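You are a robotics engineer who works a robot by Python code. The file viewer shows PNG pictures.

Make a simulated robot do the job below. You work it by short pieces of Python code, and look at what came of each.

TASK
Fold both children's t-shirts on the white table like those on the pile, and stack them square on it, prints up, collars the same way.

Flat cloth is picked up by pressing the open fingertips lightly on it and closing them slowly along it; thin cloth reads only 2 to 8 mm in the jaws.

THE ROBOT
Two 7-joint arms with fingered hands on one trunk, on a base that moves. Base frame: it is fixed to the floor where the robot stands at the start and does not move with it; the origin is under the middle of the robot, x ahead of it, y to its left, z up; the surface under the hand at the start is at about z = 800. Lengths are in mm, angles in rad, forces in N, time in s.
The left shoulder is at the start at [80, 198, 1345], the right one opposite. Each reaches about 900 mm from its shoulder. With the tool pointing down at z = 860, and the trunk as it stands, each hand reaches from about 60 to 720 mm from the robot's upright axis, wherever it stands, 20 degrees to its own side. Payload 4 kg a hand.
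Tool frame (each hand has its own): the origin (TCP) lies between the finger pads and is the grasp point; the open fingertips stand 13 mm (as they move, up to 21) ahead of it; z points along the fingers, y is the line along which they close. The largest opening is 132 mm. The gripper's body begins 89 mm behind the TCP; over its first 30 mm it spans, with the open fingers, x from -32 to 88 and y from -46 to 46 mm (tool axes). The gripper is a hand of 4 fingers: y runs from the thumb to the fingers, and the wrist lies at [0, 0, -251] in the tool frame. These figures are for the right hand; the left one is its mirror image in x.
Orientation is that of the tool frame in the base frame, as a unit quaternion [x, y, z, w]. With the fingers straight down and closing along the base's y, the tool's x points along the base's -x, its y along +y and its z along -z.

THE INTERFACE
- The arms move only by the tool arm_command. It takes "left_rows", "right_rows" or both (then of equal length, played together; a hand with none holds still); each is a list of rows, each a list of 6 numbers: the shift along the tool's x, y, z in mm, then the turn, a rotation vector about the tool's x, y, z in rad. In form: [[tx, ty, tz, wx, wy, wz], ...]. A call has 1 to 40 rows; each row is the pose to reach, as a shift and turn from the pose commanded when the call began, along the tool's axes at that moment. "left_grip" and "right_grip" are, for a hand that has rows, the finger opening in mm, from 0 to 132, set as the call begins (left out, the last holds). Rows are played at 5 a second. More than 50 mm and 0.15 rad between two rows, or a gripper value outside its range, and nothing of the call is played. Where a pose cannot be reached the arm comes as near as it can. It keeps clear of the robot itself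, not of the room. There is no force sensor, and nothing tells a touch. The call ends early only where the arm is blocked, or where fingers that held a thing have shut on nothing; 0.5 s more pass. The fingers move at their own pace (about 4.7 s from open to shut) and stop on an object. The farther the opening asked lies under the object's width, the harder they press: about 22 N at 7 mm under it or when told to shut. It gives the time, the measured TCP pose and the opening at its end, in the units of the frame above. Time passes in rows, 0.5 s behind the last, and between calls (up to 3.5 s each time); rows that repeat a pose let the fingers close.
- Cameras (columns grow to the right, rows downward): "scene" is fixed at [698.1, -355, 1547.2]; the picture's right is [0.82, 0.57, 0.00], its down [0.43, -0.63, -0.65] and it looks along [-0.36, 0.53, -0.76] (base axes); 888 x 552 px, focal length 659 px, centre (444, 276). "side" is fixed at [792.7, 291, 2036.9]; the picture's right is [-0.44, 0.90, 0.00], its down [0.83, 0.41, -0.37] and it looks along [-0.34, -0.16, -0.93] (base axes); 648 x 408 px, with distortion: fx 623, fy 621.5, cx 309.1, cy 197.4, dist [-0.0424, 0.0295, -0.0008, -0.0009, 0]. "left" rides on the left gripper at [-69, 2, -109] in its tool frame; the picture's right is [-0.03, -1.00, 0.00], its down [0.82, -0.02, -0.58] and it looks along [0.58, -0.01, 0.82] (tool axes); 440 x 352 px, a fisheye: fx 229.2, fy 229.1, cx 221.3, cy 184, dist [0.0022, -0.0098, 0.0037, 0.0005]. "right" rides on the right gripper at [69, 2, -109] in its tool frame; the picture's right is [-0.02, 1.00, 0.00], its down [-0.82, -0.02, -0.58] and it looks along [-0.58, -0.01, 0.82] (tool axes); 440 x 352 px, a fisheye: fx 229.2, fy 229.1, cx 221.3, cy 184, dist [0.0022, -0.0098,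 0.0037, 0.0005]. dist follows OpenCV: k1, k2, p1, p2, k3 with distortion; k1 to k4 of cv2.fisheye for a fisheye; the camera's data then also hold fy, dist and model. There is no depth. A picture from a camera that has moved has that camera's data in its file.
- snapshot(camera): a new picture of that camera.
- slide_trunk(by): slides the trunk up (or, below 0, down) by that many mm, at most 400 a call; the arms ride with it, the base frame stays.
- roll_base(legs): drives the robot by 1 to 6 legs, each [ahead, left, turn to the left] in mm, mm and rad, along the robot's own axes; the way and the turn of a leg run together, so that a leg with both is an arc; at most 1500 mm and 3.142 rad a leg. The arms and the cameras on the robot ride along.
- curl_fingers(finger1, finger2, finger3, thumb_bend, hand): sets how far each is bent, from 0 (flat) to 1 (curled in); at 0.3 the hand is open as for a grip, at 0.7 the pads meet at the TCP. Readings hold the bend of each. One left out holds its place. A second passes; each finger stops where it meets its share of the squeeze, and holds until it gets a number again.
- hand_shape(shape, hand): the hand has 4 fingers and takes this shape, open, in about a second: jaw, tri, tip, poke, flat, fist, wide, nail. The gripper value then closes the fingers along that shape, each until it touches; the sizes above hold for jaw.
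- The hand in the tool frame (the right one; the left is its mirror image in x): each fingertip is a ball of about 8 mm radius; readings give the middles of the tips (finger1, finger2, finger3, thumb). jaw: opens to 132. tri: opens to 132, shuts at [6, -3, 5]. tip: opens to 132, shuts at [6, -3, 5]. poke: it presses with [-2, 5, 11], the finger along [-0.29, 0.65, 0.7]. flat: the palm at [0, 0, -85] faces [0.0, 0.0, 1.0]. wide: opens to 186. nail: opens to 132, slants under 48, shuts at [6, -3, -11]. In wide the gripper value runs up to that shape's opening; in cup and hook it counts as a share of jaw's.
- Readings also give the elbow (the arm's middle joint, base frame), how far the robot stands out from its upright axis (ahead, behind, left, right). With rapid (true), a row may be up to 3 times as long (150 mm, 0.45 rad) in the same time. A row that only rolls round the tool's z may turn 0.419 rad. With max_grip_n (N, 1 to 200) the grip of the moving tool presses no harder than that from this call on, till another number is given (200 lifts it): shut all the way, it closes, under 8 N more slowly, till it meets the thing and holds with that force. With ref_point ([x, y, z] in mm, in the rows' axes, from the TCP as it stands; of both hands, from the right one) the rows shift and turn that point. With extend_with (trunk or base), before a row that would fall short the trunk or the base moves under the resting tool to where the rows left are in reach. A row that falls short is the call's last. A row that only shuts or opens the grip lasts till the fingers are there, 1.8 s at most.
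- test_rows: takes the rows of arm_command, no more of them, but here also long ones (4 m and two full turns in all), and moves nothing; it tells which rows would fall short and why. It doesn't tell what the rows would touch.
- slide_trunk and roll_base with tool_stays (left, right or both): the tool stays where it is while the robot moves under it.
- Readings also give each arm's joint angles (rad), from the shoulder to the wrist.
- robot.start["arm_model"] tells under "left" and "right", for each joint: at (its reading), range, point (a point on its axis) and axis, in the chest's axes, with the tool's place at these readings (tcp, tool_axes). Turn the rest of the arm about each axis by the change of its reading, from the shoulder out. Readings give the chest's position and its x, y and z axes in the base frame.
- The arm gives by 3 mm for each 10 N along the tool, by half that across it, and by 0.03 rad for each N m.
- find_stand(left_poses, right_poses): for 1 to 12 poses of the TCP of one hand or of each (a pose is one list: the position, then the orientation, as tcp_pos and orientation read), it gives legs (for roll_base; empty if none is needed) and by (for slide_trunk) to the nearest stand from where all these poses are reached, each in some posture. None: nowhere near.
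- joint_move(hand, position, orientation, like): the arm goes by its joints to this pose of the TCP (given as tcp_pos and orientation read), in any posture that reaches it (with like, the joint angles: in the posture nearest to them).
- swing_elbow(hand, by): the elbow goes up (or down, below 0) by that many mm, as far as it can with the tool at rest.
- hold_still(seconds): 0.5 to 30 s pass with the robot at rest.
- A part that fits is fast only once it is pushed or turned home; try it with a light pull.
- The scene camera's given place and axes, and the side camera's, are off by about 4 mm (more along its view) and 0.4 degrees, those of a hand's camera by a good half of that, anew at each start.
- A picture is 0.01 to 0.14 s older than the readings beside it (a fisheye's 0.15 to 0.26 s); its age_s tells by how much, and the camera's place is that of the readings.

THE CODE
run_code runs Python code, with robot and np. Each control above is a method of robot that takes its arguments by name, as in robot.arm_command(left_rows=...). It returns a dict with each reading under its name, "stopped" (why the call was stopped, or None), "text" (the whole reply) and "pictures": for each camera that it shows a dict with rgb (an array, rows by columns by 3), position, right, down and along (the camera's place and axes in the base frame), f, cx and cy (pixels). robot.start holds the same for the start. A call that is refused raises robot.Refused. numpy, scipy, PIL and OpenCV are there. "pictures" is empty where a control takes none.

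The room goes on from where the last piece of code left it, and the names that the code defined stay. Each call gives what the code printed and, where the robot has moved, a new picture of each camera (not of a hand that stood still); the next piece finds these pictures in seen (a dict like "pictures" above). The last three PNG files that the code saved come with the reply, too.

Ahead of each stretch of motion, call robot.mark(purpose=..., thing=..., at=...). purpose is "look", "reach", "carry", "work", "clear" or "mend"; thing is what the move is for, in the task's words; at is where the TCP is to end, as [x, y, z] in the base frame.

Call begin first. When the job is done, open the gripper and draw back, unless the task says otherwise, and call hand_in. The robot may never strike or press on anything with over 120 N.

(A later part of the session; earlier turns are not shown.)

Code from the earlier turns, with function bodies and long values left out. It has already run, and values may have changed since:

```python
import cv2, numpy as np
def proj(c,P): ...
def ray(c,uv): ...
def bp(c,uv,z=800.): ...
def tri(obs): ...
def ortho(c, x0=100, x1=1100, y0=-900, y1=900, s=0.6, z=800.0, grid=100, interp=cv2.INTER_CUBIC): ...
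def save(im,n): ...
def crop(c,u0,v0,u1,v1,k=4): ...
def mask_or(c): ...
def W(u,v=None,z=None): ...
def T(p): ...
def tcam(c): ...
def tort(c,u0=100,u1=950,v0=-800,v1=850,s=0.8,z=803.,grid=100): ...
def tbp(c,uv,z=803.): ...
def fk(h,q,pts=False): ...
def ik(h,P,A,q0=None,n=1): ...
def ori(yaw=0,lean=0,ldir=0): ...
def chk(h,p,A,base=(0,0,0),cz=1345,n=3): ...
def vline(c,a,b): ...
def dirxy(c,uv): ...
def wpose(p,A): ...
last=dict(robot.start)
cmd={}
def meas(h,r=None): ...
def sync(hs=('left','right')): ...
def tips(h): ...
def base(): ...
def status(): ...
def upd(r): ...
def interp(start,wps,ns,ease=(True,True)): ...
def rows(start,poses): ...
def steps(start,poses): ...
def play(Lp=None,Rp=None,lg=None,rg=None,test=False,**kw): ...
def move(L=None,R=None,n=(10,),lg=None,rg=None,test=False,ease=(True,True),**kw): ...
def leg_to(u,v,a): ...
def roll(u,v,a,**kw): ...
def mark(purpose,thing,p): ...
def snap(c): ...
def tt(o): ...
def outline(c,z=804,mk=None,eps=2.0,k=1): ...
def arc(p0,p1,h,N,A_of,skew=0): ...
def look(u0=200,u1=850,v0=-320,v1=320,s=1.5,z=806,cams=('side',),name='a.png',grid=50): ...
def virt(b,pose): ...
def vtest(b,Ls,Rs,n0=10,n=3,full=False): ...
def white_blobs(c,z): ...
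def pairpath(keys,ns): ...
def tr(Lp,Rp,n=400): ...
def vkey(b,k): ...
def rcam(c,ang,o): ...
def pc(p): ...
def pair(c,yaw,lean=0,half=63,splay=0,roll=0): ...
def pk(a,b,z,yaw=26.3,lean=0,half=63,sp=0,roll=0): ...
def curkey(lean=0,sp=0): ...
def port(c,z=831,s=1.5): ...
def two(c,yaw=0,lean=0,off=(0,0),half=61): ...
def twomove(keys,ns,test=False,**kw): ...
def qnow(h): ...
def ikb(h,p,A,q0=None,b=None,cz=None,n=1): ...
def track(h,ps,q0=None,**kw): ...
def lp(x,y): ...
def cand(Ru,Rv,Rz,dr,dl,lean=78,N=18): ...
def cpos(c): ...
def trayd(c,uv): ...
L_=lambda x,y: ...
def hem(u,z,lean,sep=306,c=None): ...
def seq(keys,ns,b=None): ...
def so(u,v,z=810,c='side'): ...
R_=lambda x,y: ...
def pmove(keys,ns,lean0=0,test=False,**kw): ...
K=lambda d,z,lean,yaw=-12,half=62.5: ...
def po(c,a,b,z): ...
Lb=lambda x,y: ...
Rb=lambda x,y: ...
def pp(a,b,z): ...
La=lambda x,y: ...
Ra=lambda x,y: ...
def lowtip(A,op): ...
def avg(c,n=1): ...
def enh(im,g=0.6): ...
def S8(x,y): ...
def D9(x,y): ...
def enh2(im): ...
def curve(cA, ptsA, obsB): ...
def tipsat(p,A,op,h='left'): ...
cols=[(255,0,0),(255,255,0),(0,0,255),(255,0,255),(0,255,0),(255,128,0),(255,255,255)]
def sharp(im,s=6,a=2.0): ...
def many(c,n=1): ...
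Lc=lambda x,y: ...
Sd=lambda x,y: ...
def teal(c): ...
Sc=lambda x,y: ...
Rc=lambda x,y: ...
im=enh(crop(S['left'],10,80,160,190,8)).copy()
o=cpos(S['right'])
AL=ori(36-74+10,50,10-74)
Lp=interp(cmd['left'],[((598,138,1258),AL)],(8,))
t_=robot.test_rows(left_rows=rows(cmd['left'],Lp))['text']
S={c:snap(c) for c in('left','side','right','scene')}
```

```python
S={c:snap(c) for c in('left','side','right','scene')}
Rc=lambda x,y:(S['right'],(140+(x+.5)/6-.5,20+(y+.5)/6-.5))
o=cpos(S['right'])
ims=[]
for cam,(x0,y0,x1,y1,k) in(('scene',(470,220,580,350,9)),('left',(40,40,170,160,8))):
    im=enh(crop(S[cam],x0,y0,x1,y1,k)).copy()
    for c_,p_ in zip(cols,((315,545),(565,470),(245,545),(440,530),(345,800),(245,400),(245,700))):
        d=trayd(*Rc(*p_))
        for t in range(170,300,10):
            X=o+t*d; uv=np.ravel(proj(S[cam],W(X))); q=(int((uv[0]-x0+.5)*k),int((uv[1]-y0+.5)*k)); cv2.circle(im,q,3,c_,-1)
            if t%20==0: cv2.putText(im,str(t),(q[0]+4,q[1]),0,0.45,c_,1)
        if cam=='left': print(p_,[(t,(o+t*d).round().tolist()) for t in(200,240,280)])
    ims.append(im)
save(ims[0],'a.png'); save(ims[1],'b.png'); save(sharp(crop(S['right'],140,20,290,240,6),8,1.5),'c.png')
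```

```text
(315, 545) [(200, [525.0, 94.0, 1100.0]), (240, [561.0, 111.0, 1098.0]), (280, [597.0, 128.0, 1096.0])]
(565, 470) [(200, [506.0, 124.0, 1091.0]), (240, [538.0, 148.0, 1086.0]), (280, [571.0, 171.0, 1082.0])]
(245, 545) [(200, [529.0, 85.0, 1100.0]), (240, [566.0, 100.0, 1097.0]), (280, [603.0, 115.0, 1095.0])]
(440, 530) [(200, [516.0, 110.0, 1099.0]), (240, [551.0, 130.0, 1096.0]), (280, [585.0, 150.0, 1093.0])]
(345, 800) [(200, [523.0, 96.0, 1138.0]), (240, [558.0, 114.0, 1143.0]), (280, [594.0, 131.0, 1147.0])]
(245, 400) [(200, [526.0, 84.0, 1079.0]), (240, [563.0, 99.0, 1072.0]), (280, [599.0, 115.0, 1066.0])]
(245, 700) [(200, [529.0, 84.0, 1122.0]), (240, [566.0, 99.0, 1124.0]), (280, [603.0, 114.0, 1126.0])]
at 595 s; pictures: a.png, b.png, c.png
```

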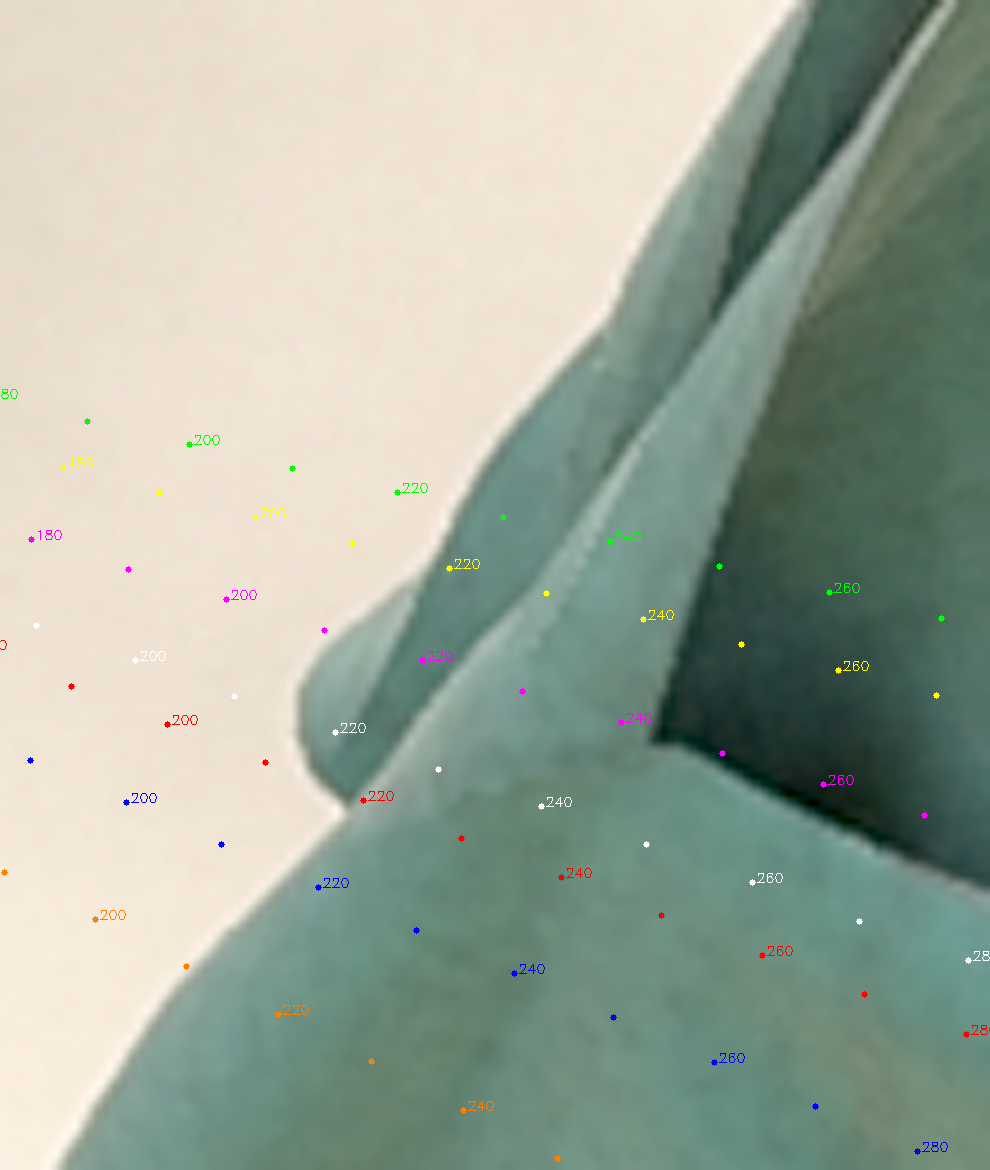

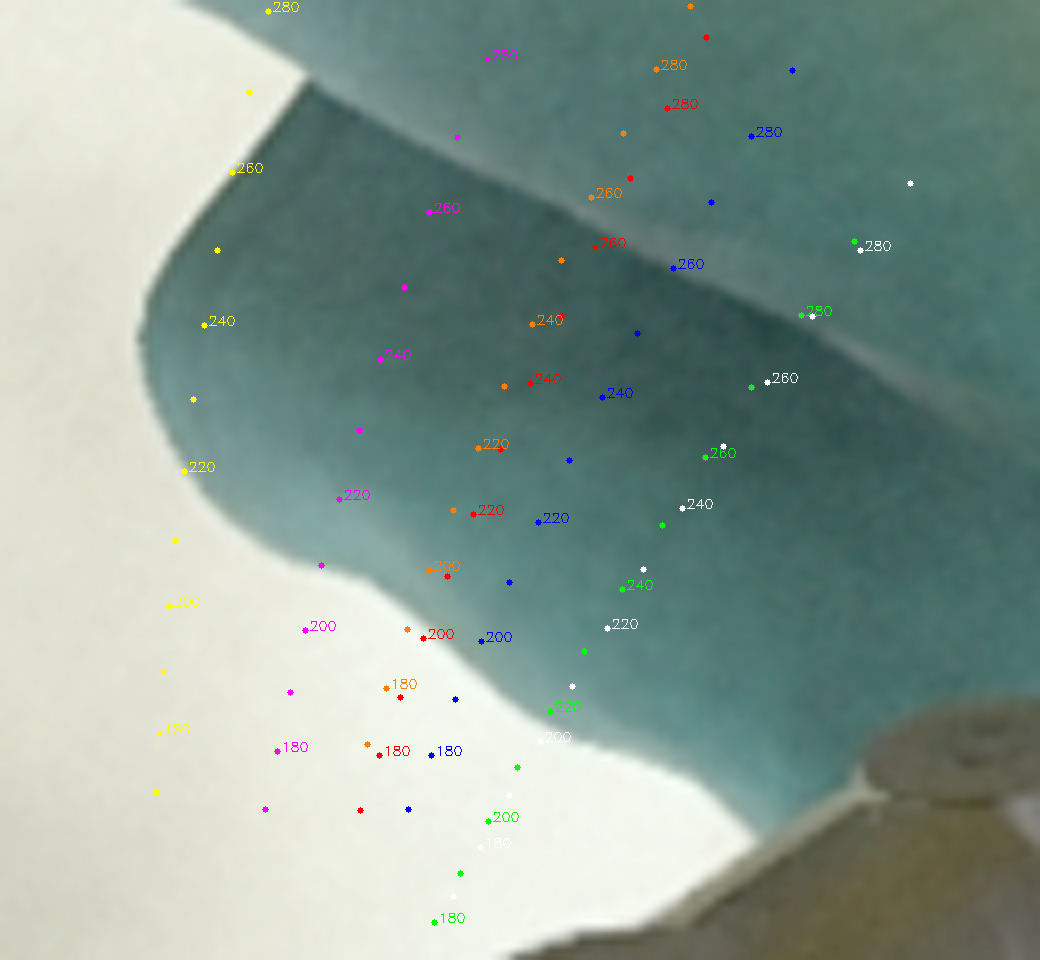

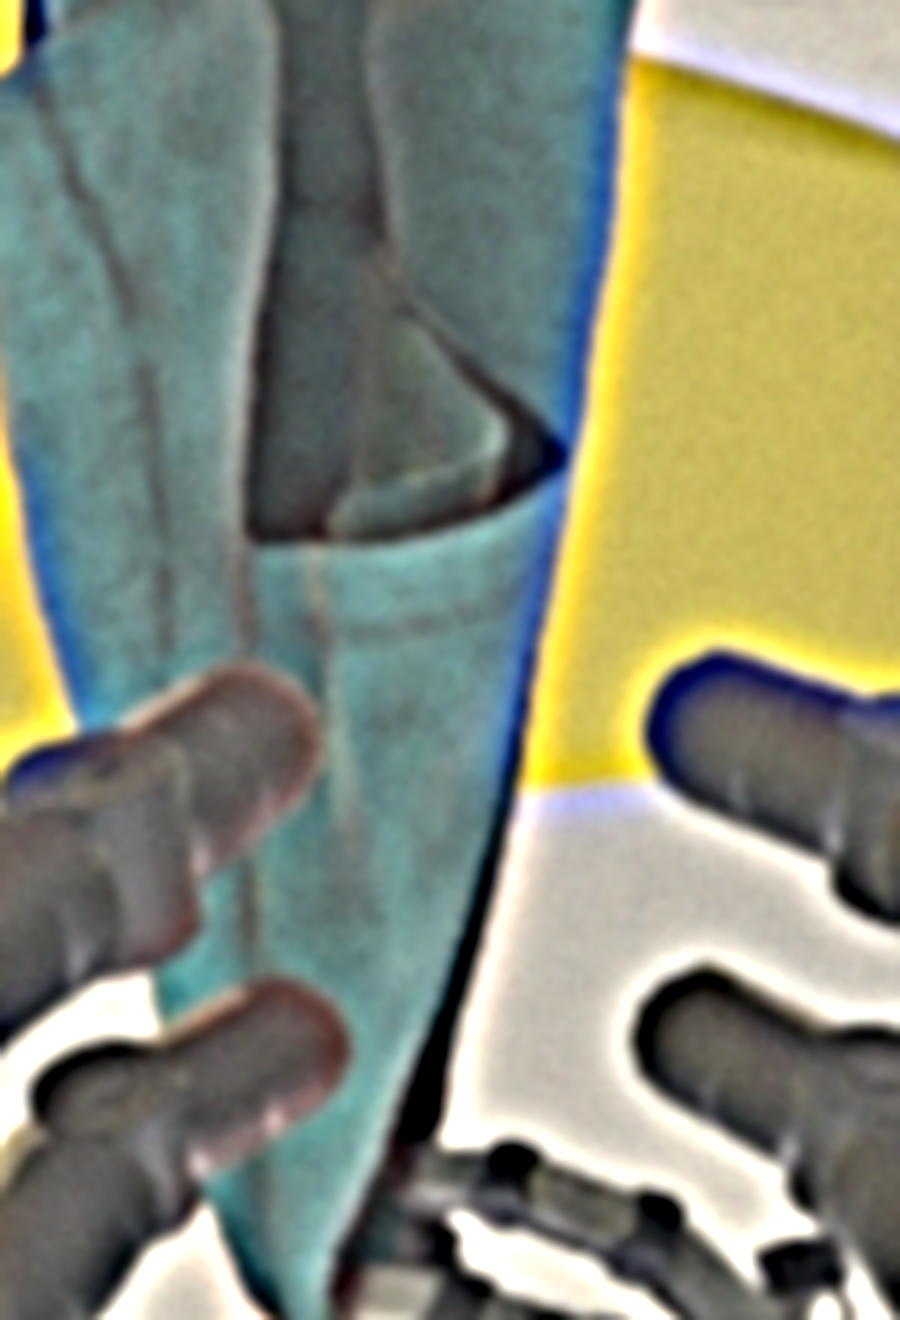

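```python
d=37; A=ori(d-90,70,d); f=np.array([np.cos(np.radians(d)),np.sin(np.radians(d)),0]); n=np.array([-f[1],f[0],0])
mid=np.array([539,101,1109.])+15*f+15*n; G=mid-18*A[:,0]-5*A[:,2]; pre=G-42*f+[0,0,4]
Rp=interp(cmd['right'],[(pre,A),(G,A)],(5,4)); t_=robot.test_rows(right_rows=rows(cmd['right'],Rp))['text']; print(t_[:100],tipsat(G,A,36).round())
if t_.startswith('every'):
    mark('reach','teal t-shirt, hem corner',G)
    play(None,interp(cmd['right'],[(pre,A)],(5,)),rg=36); status()
S={c:snap(c) for c in('left','right','scene')}
im=sharp(crop(S['right'],130,20,310,240,5),8,1.2).copy()
for p in tipsat(G,A,36):
    uv=np.ravel(proj(S['right'],W(p))); cv2.circle(im,(int((uv[0]-130+.5)*5),int((uv[1]-20+.5)*5)),50,(255,255,0),2)
save(im,'a.png'); save(enh(crop(S['left'],0,20,240,220,4)),'b.png')
```

```text
right hand would fall short: row 3, 4, 5, 6, 7, 8, 9 (row 3: joint 4, 5 at its end (1 is at the shou [[ 526.  143. 1109.]
 [ 536.  150. 1143.]
 [ 567.  109. 1143.]
 [ 558.  101. 1109.]]
at 595 s; pictures: scene, side, a.png, b.png
```

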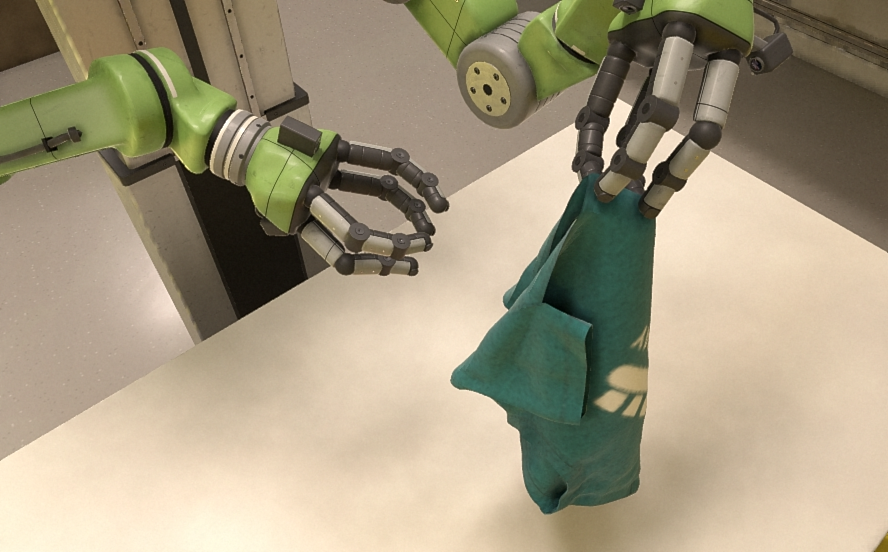

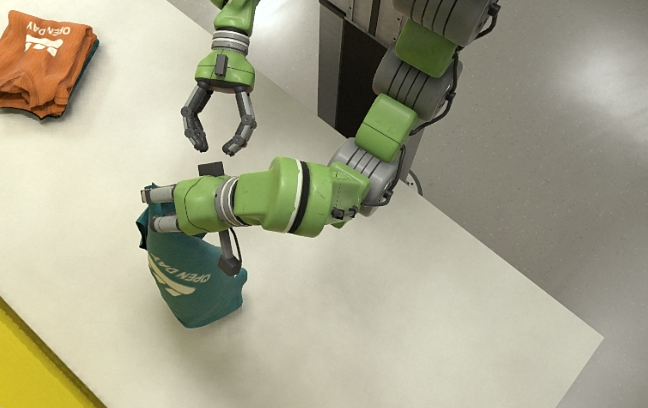

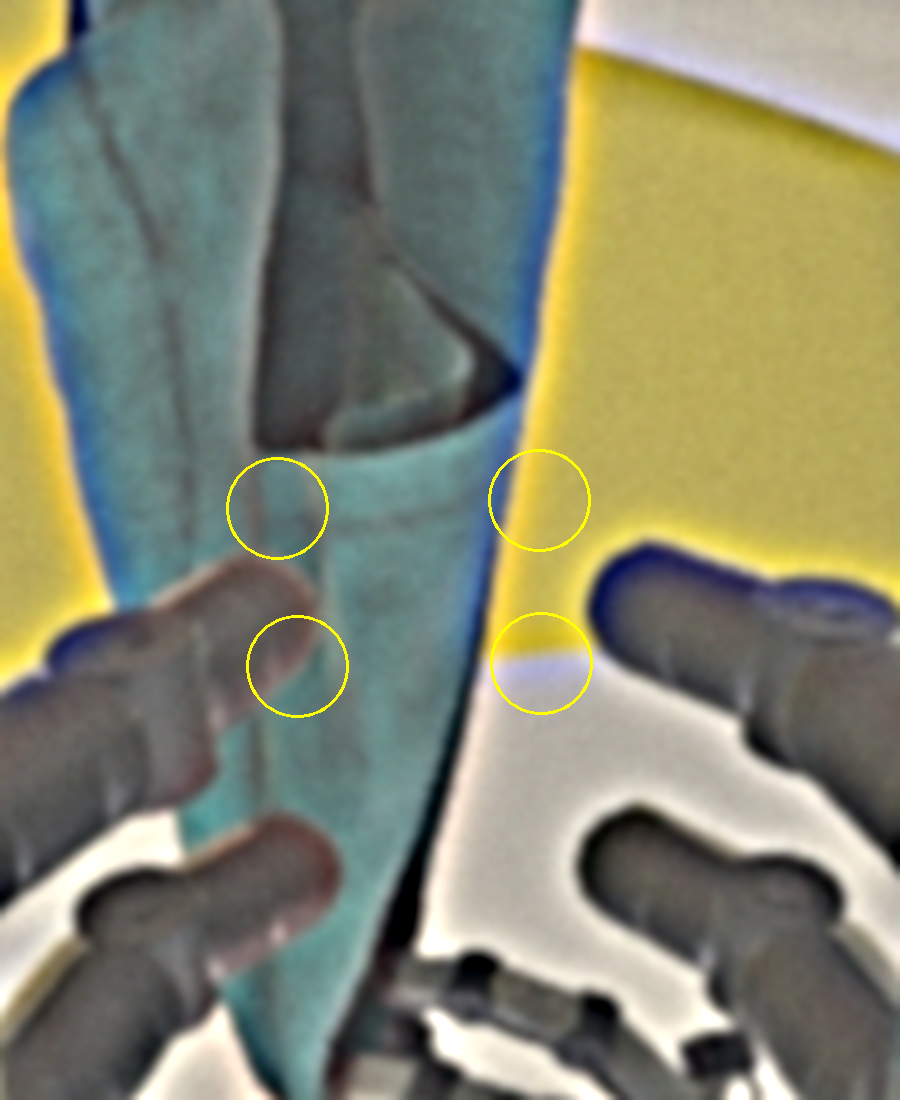

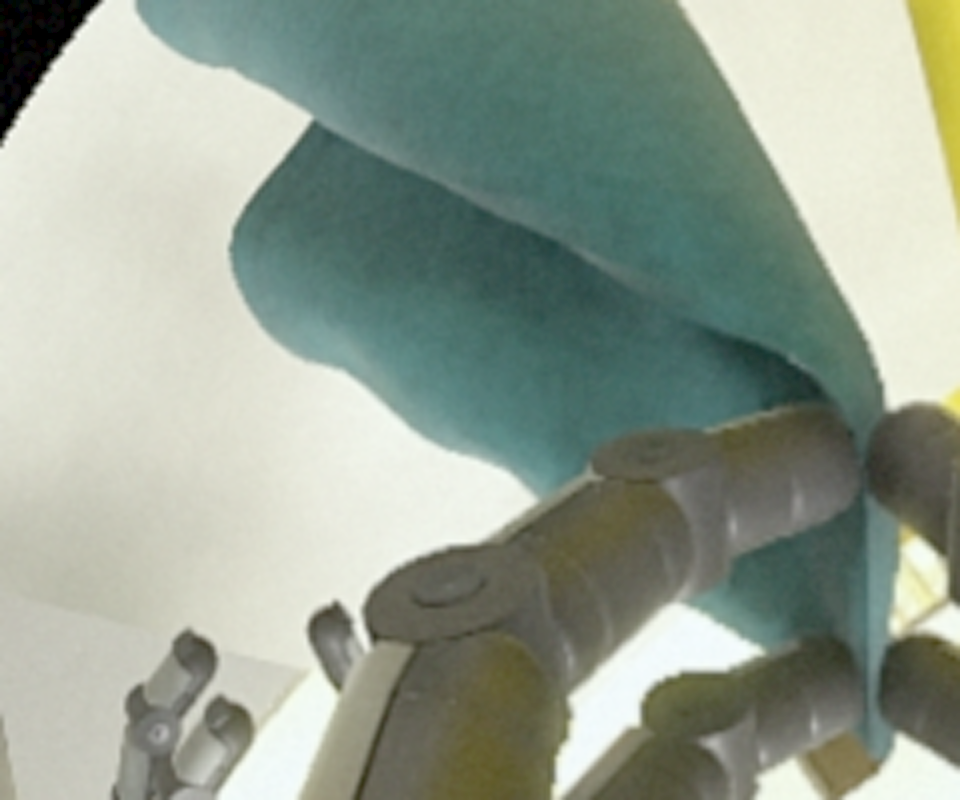

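```python
ok=None
for d,lean in((34,70),(33,66),(31,70),(28,70),(25,70)):
    A=ori(d-90,lean,d); f=np.array([np.cos(np.radians(d)),np.sin(np.radians(d)),0]); n=np.array([-f[1],f[0],0])
    mid=np.array([539,101,1109.])+17*f+15*n; G=mid-18*A[:,0]-5*A[:,2]; pre=G-42*f+[0,0,4]
    Rp=interp(cmd['right'],[(pre,A),(G+4*f,A)],(5,4)); t_=robot.test_rows(right_rows=rows(cmd['right'],Rp))['text']; print(d,lean,t_[:160].replace('\n',' '))
    if t_.startswith('every'): ok=(d,lean); break
print(ok,tipsat(G,A,36).round())
```

```text
34 70 every row is in reach right fingertips at the last pose, as now bent (base frame): [[555.0, 3.0, 1109.0], [566.0, 7.0, 1142.0], [581.0, -36.0, 1143.0], [570.0, 
(34, 70) [[ 530.  144. 1109.]
 [ 540.  151. 1143.]
 [ 569.  108. 1143.]
 [ 559.  101. 1109.]]
at 595 s; pictures: scene, side
```

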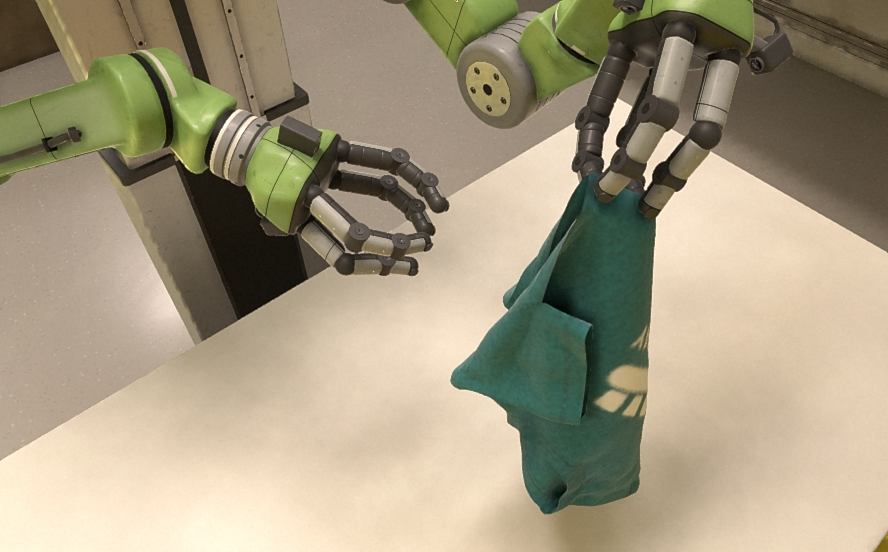

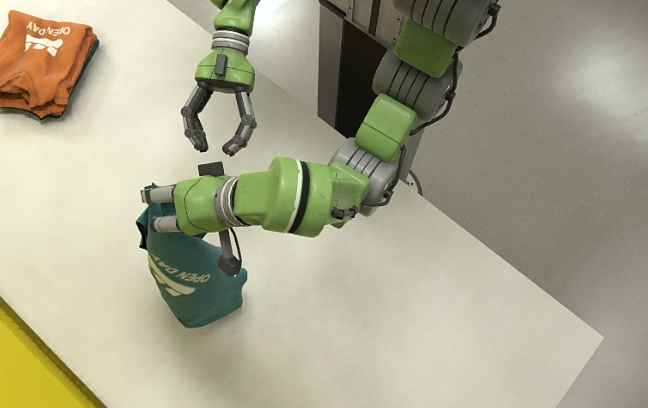

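```python
mark('reach','teal t-shirt, hem corner',G)
play(None,interp(cmd['right'],[(pre,A)],(5,)),rg=36); status()
S={c:snap(c) for c in('left','right','scene')}
im=sharp(crop(S['right'],130,20,310,240,5),8,1.2).copy()
for p in tipsat(G,A,36):
    uv=np.ravel(proj(S['right'],W(p))); cv2.circle(im,(int((uv[0]-130+.5)*5),int((uv[1]-20+.5)*5)),50,(255,255,0),2)
save(im,'a.png'); save(enh(crop(S['left'],0,20,240,220,4)),'b.png'); save(enh(crop(S['scene'],400,200,620,430,5)),'c.png')
```

```text
t 596.8 stopped None base [ 9.7736e+01  6.9266e+01 -1.0000e-03] chest z 1418.9
left [ 597.9  140.2 1257.6] err [-0.1  2.2 -0.4] 0.004 grip 0.0 tipz [1239.2 1255.3 1264.3 1247.3] q [ 0.13  0.18  0.61  1.9   2.79  2.88 -1.17]
right [ 511.   103.  1131.4] err [-0.1  2.7 -0.2] 0.005 grip 35.0 tipz [1113.2 1146.8 1145.9 1113.5] q [-0.61 -0.74  0.48  2.27  2.88  0.91  1.35]
at 597 s; pictures: scene, right, side, a.png, b.png, c.png
```

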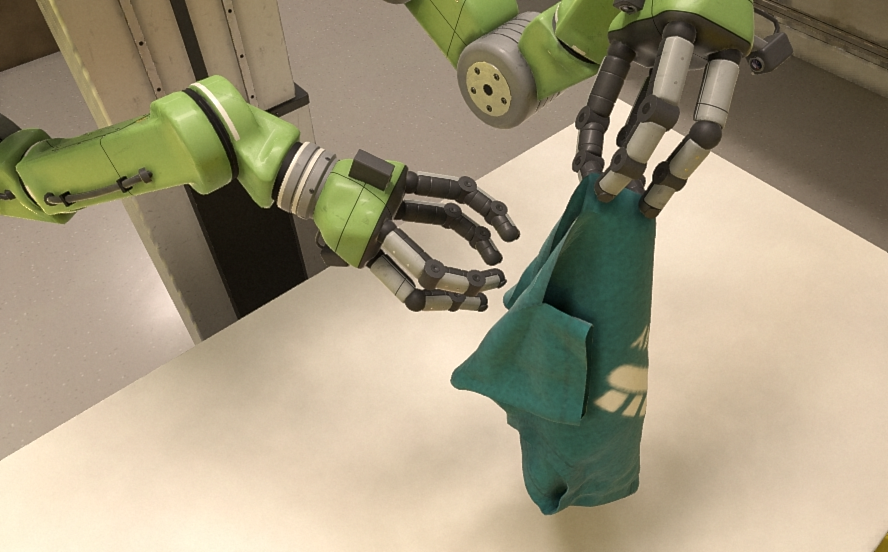

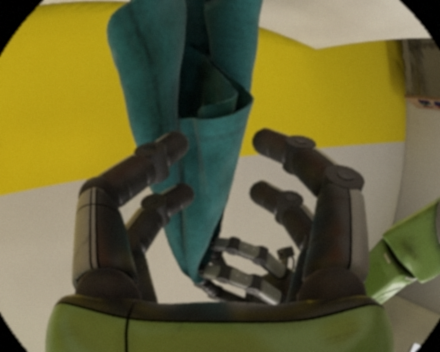

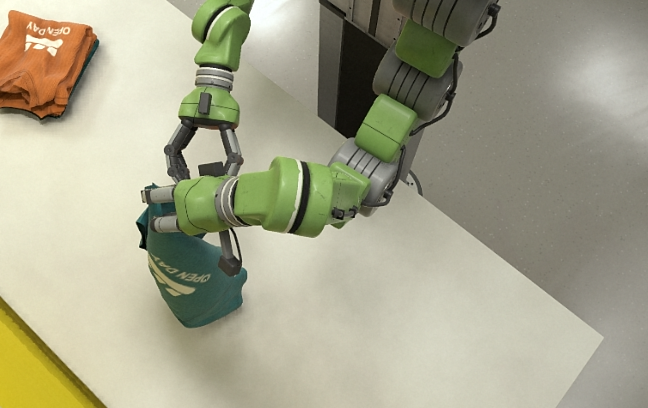

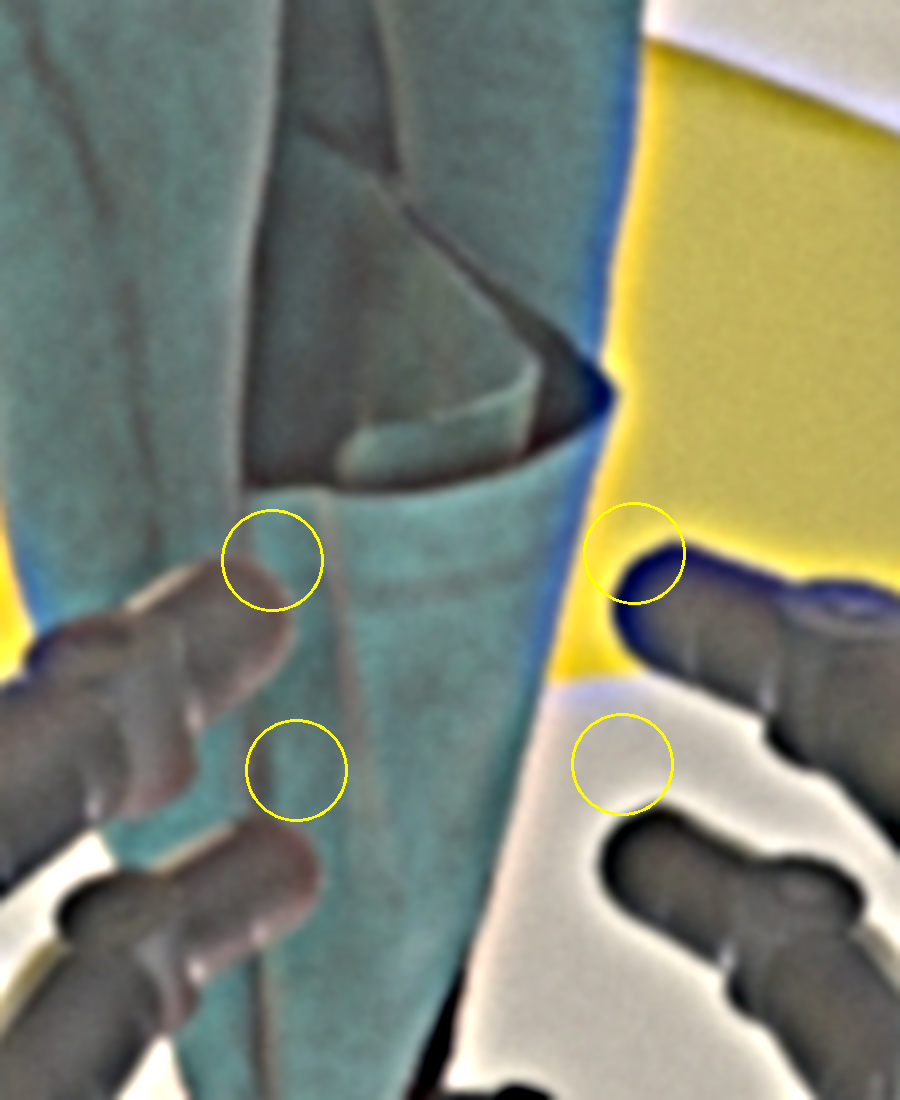

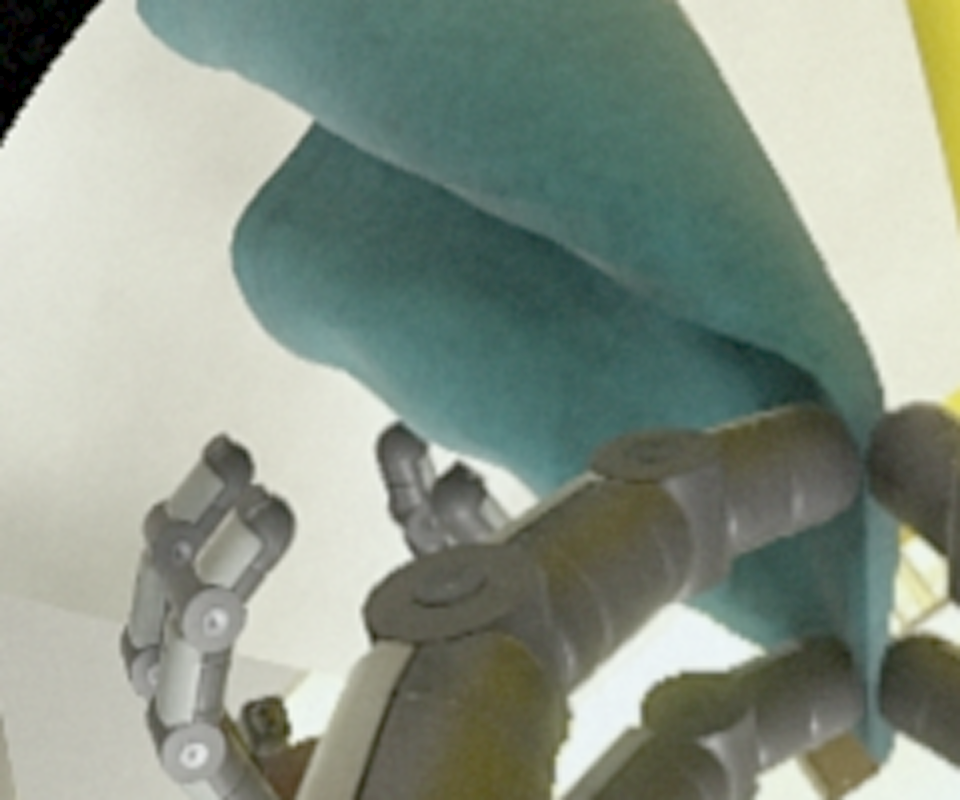

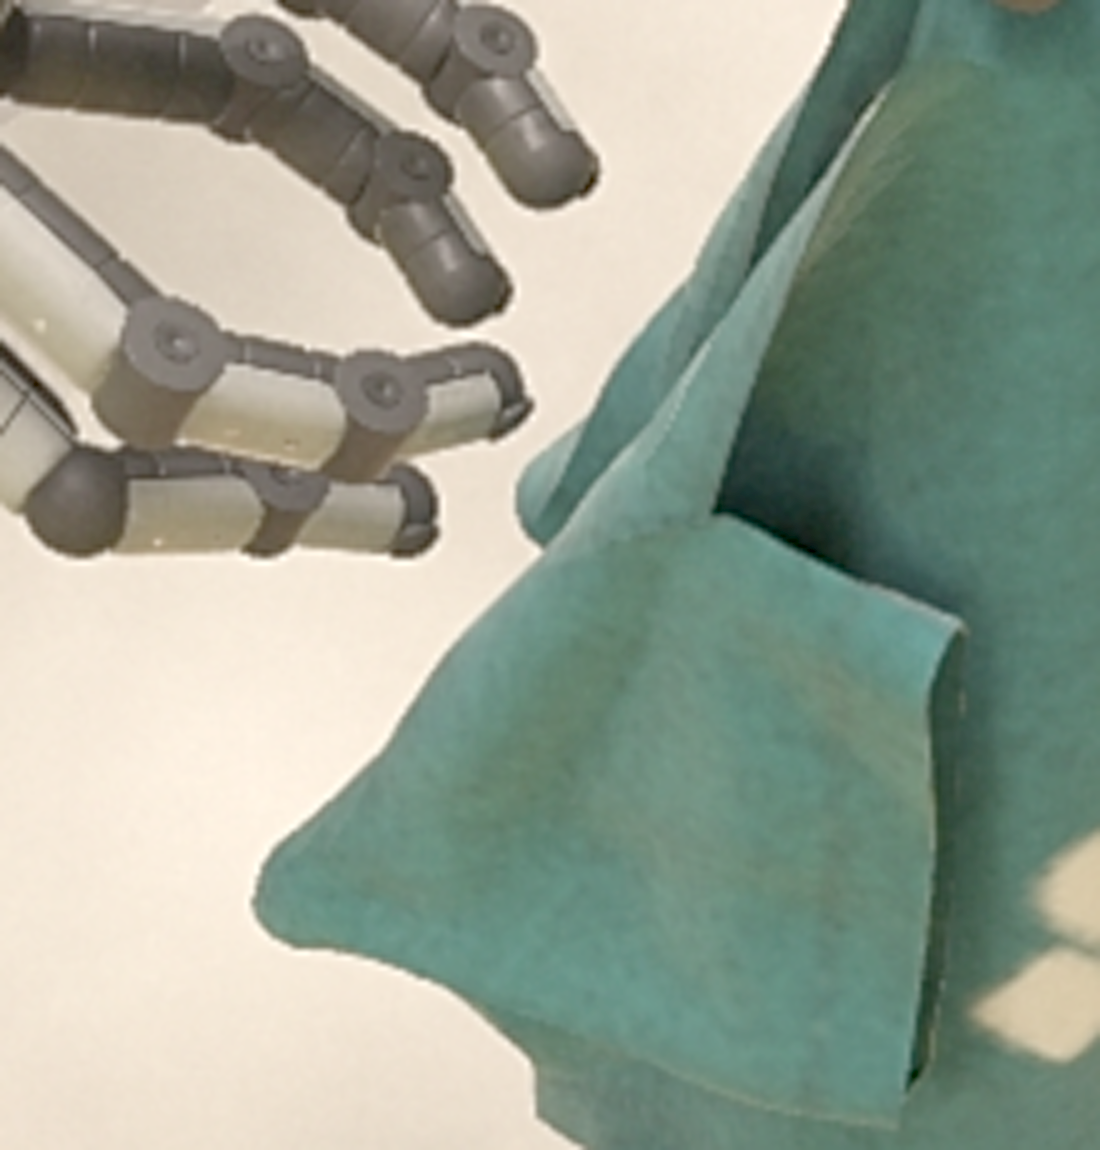

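```python
G1=G+2*f+[0,-3,-1]
move(R=[(G1,A)],n=(6,)); status()
S={c:snap(c) for c in('left','right','scene')}
save(sharp(crop(S['right'],130,20,310,240,5),8,1.2),'a.png'); save(enh(crop(S['left'],0,20,240,220,4)),'b.png'); save(enh(crop(S['scene'],420,200,640,430,5)),'c.png')
```

```text
t 598.3 stopped None base [ 9.7736e+01  6.9266e+01 -1.0000e-03] chest z 1415.1
left [ 598.2  140.4 1257.8] err [ 0.2  2.4 -0.2] 0.004 grip 0.0 tipz [1239.4 1255.5 1264.5 1247.5] q [ 0.13  0.17  0.65  1.87  2.79  2.88 -1.18]
right [ 547.4  124.7 1126.5] err [-0.2  2.8 -0.1] 0.005 grip 35.0 tipz [1108.3 1141.9 1141.  1108.6] q [-0.59 -0.58  0.46  2.17  2.88  0.98  1.31]
at 599 s; pictures: scene, right, side, a.png, b.png, c.png
```

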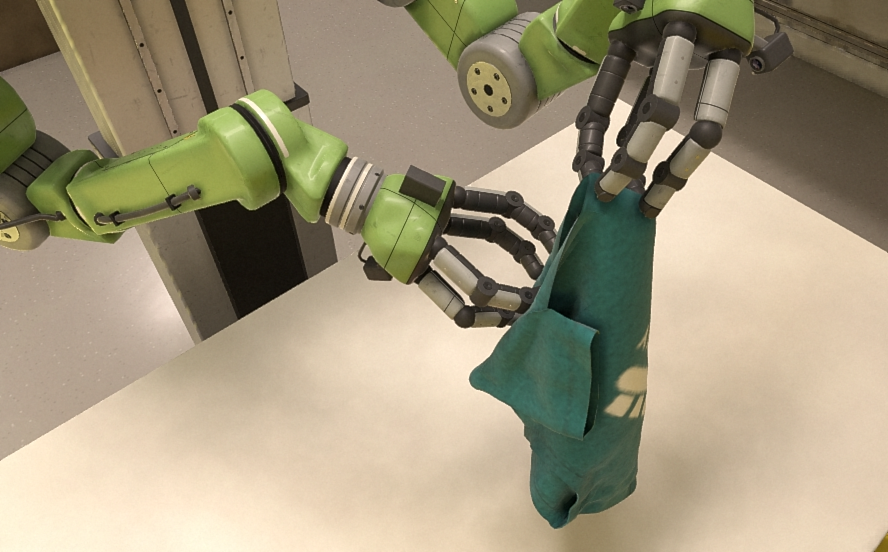

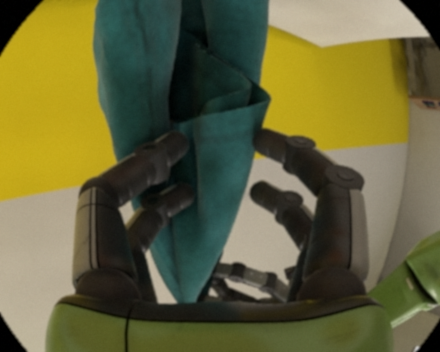

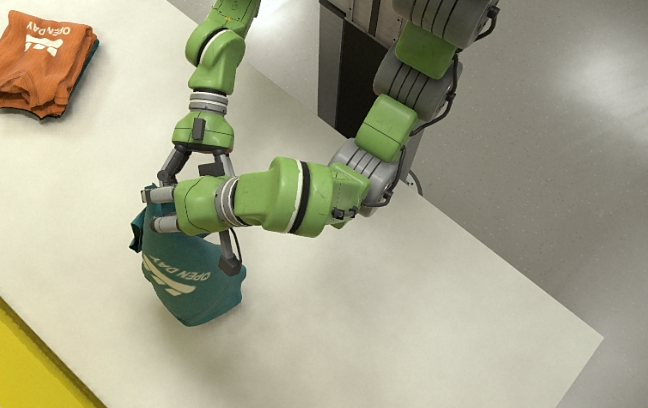

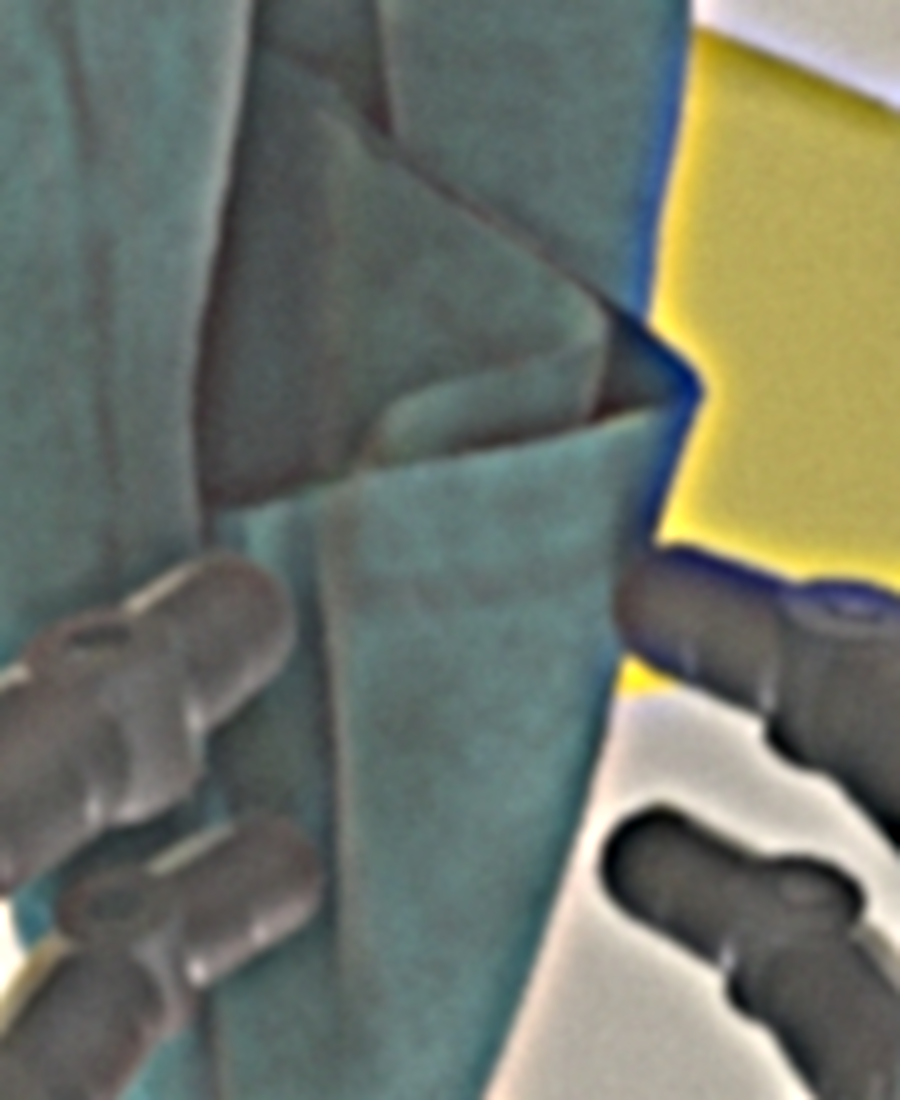

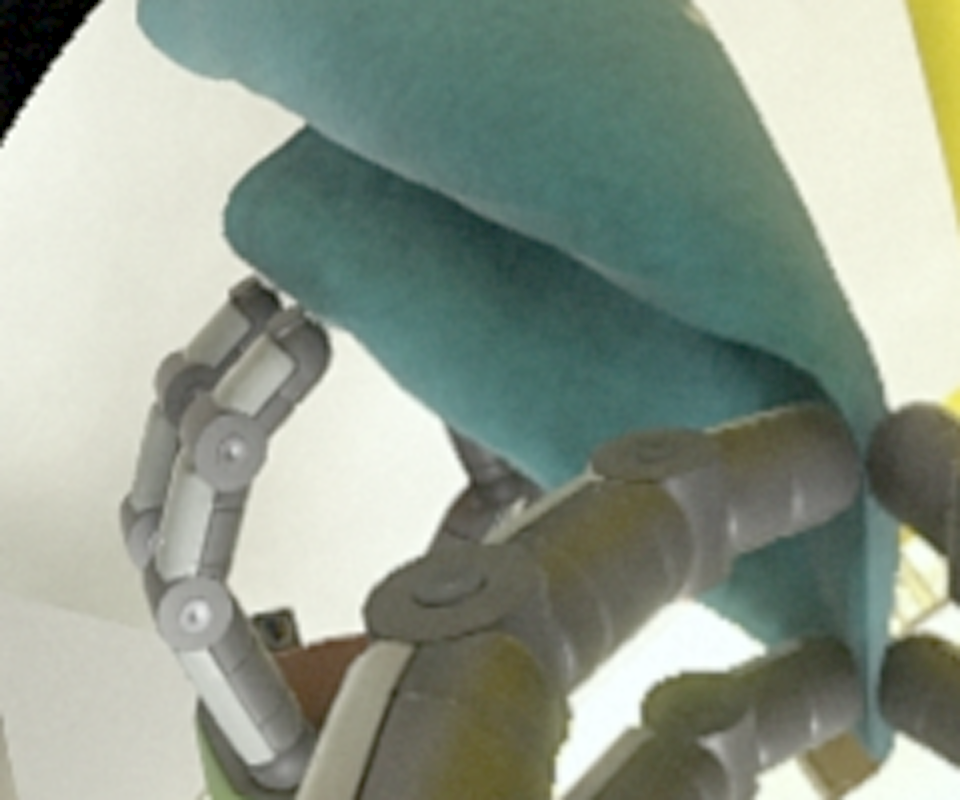

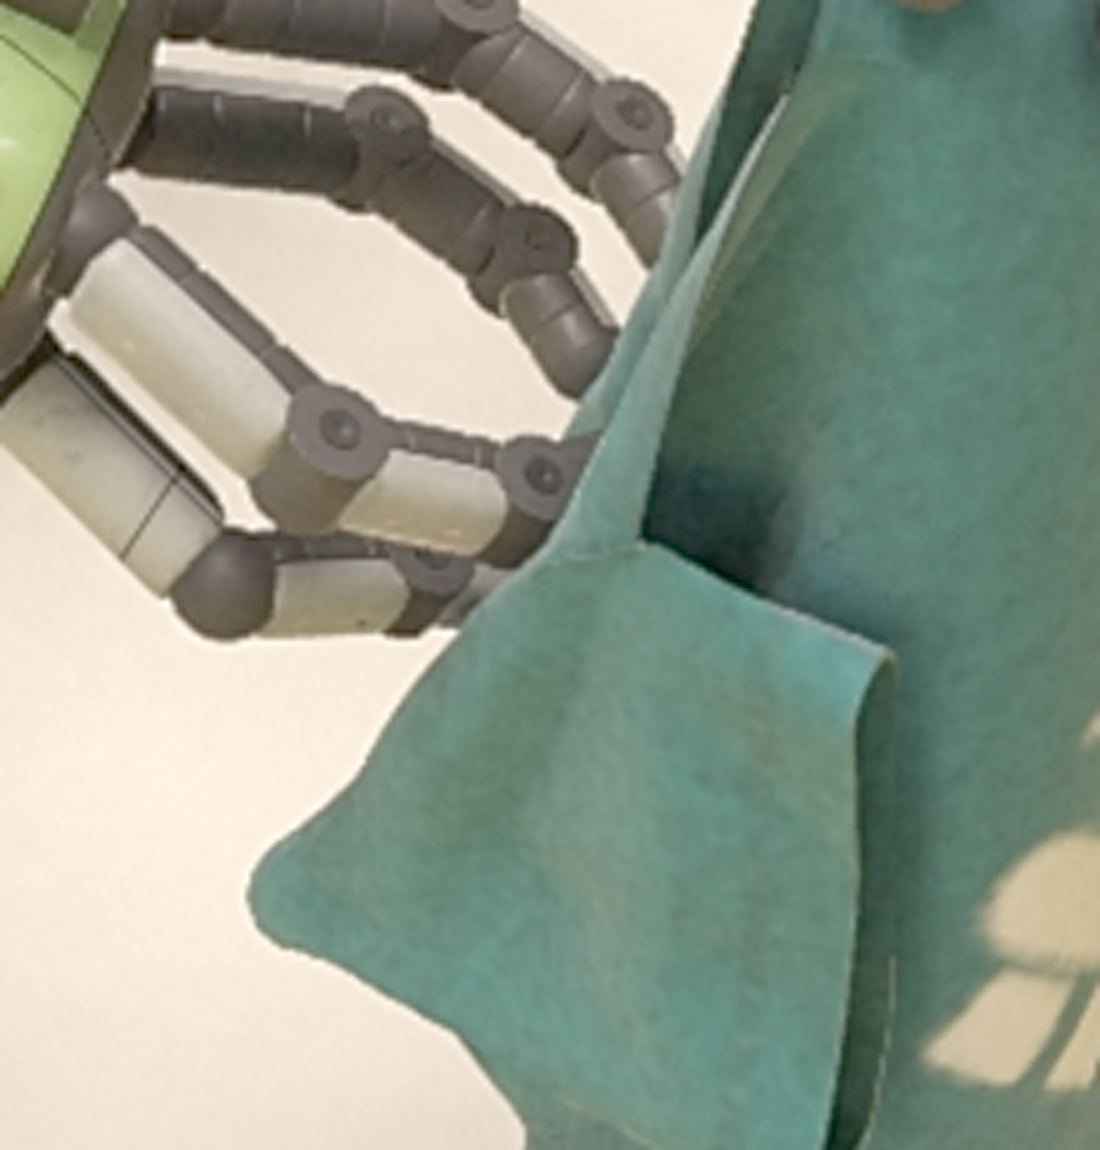

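```python
G2=G1+12*f+2*n+[0,0,-2]; G3=G2+5*f
Rp=interp(cmd['right'],[(G2,A)],(3,)); Rq=interp(Rp[-1],[(G3,A),(G3,A)],(5,3))
t_=robot.test_rows(right_rows=rows(cmd['right'],Rp+Rq))['text']; print(t_[:100])
if t_.startswith('every'):
    play(None,Rp); p0=snap('right'); play(None,Rq,rg=0); status(); print(last['right_fingertips'])
S={c:snap(c) for c in('left','right','scene')}
save(np.hstack([sharp(crop(p0,130,20,310,240,4),8,1.0),sharp(crop(S['right'],130,20,310,240,4),8,1.0)]),'a.png'); save(enh(crop(S['left'],0,20,240,220,4)),'b.png'); save(enh(crop(S['scene'],420,200,640,430,5)),'c.png')
```

```text
every row is in reach
right fingertips at the last pose, as now bent (base frame): [[566.0, 10.0, 11
t 603.3 stopped None base [ 9.7736e+01  6.9266e+01 -1.0000e-03] chest z 1411.3
left [ 598.   140.4 1257.8] err [ 0.   2.4 -0.2] 0.004 grip 0.0 tipz [1239.4 1255.5 1264.5 1247.5] q [ 0.13  0.15  0.7   1.84  2.8   2.88 -1.17]
right [ 559.   134.2 1125.8] err [-1.5  1.2  1.2] 0.005 grip 0.0 tipz [1106.2 1140.1 1140.4 1106.1] q [-0.6  -0.5   0.44  2.15  2.86  1.01  1.31]
[[18.4, 12.1, 6.7], [-17.6, 7.9, 6.4], [-18.1, -7.8, 6.9], [18.5, -5.2, 6.8]]
at 603 s; pictures: scene, right, side, a.png, b.png, c.png
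```

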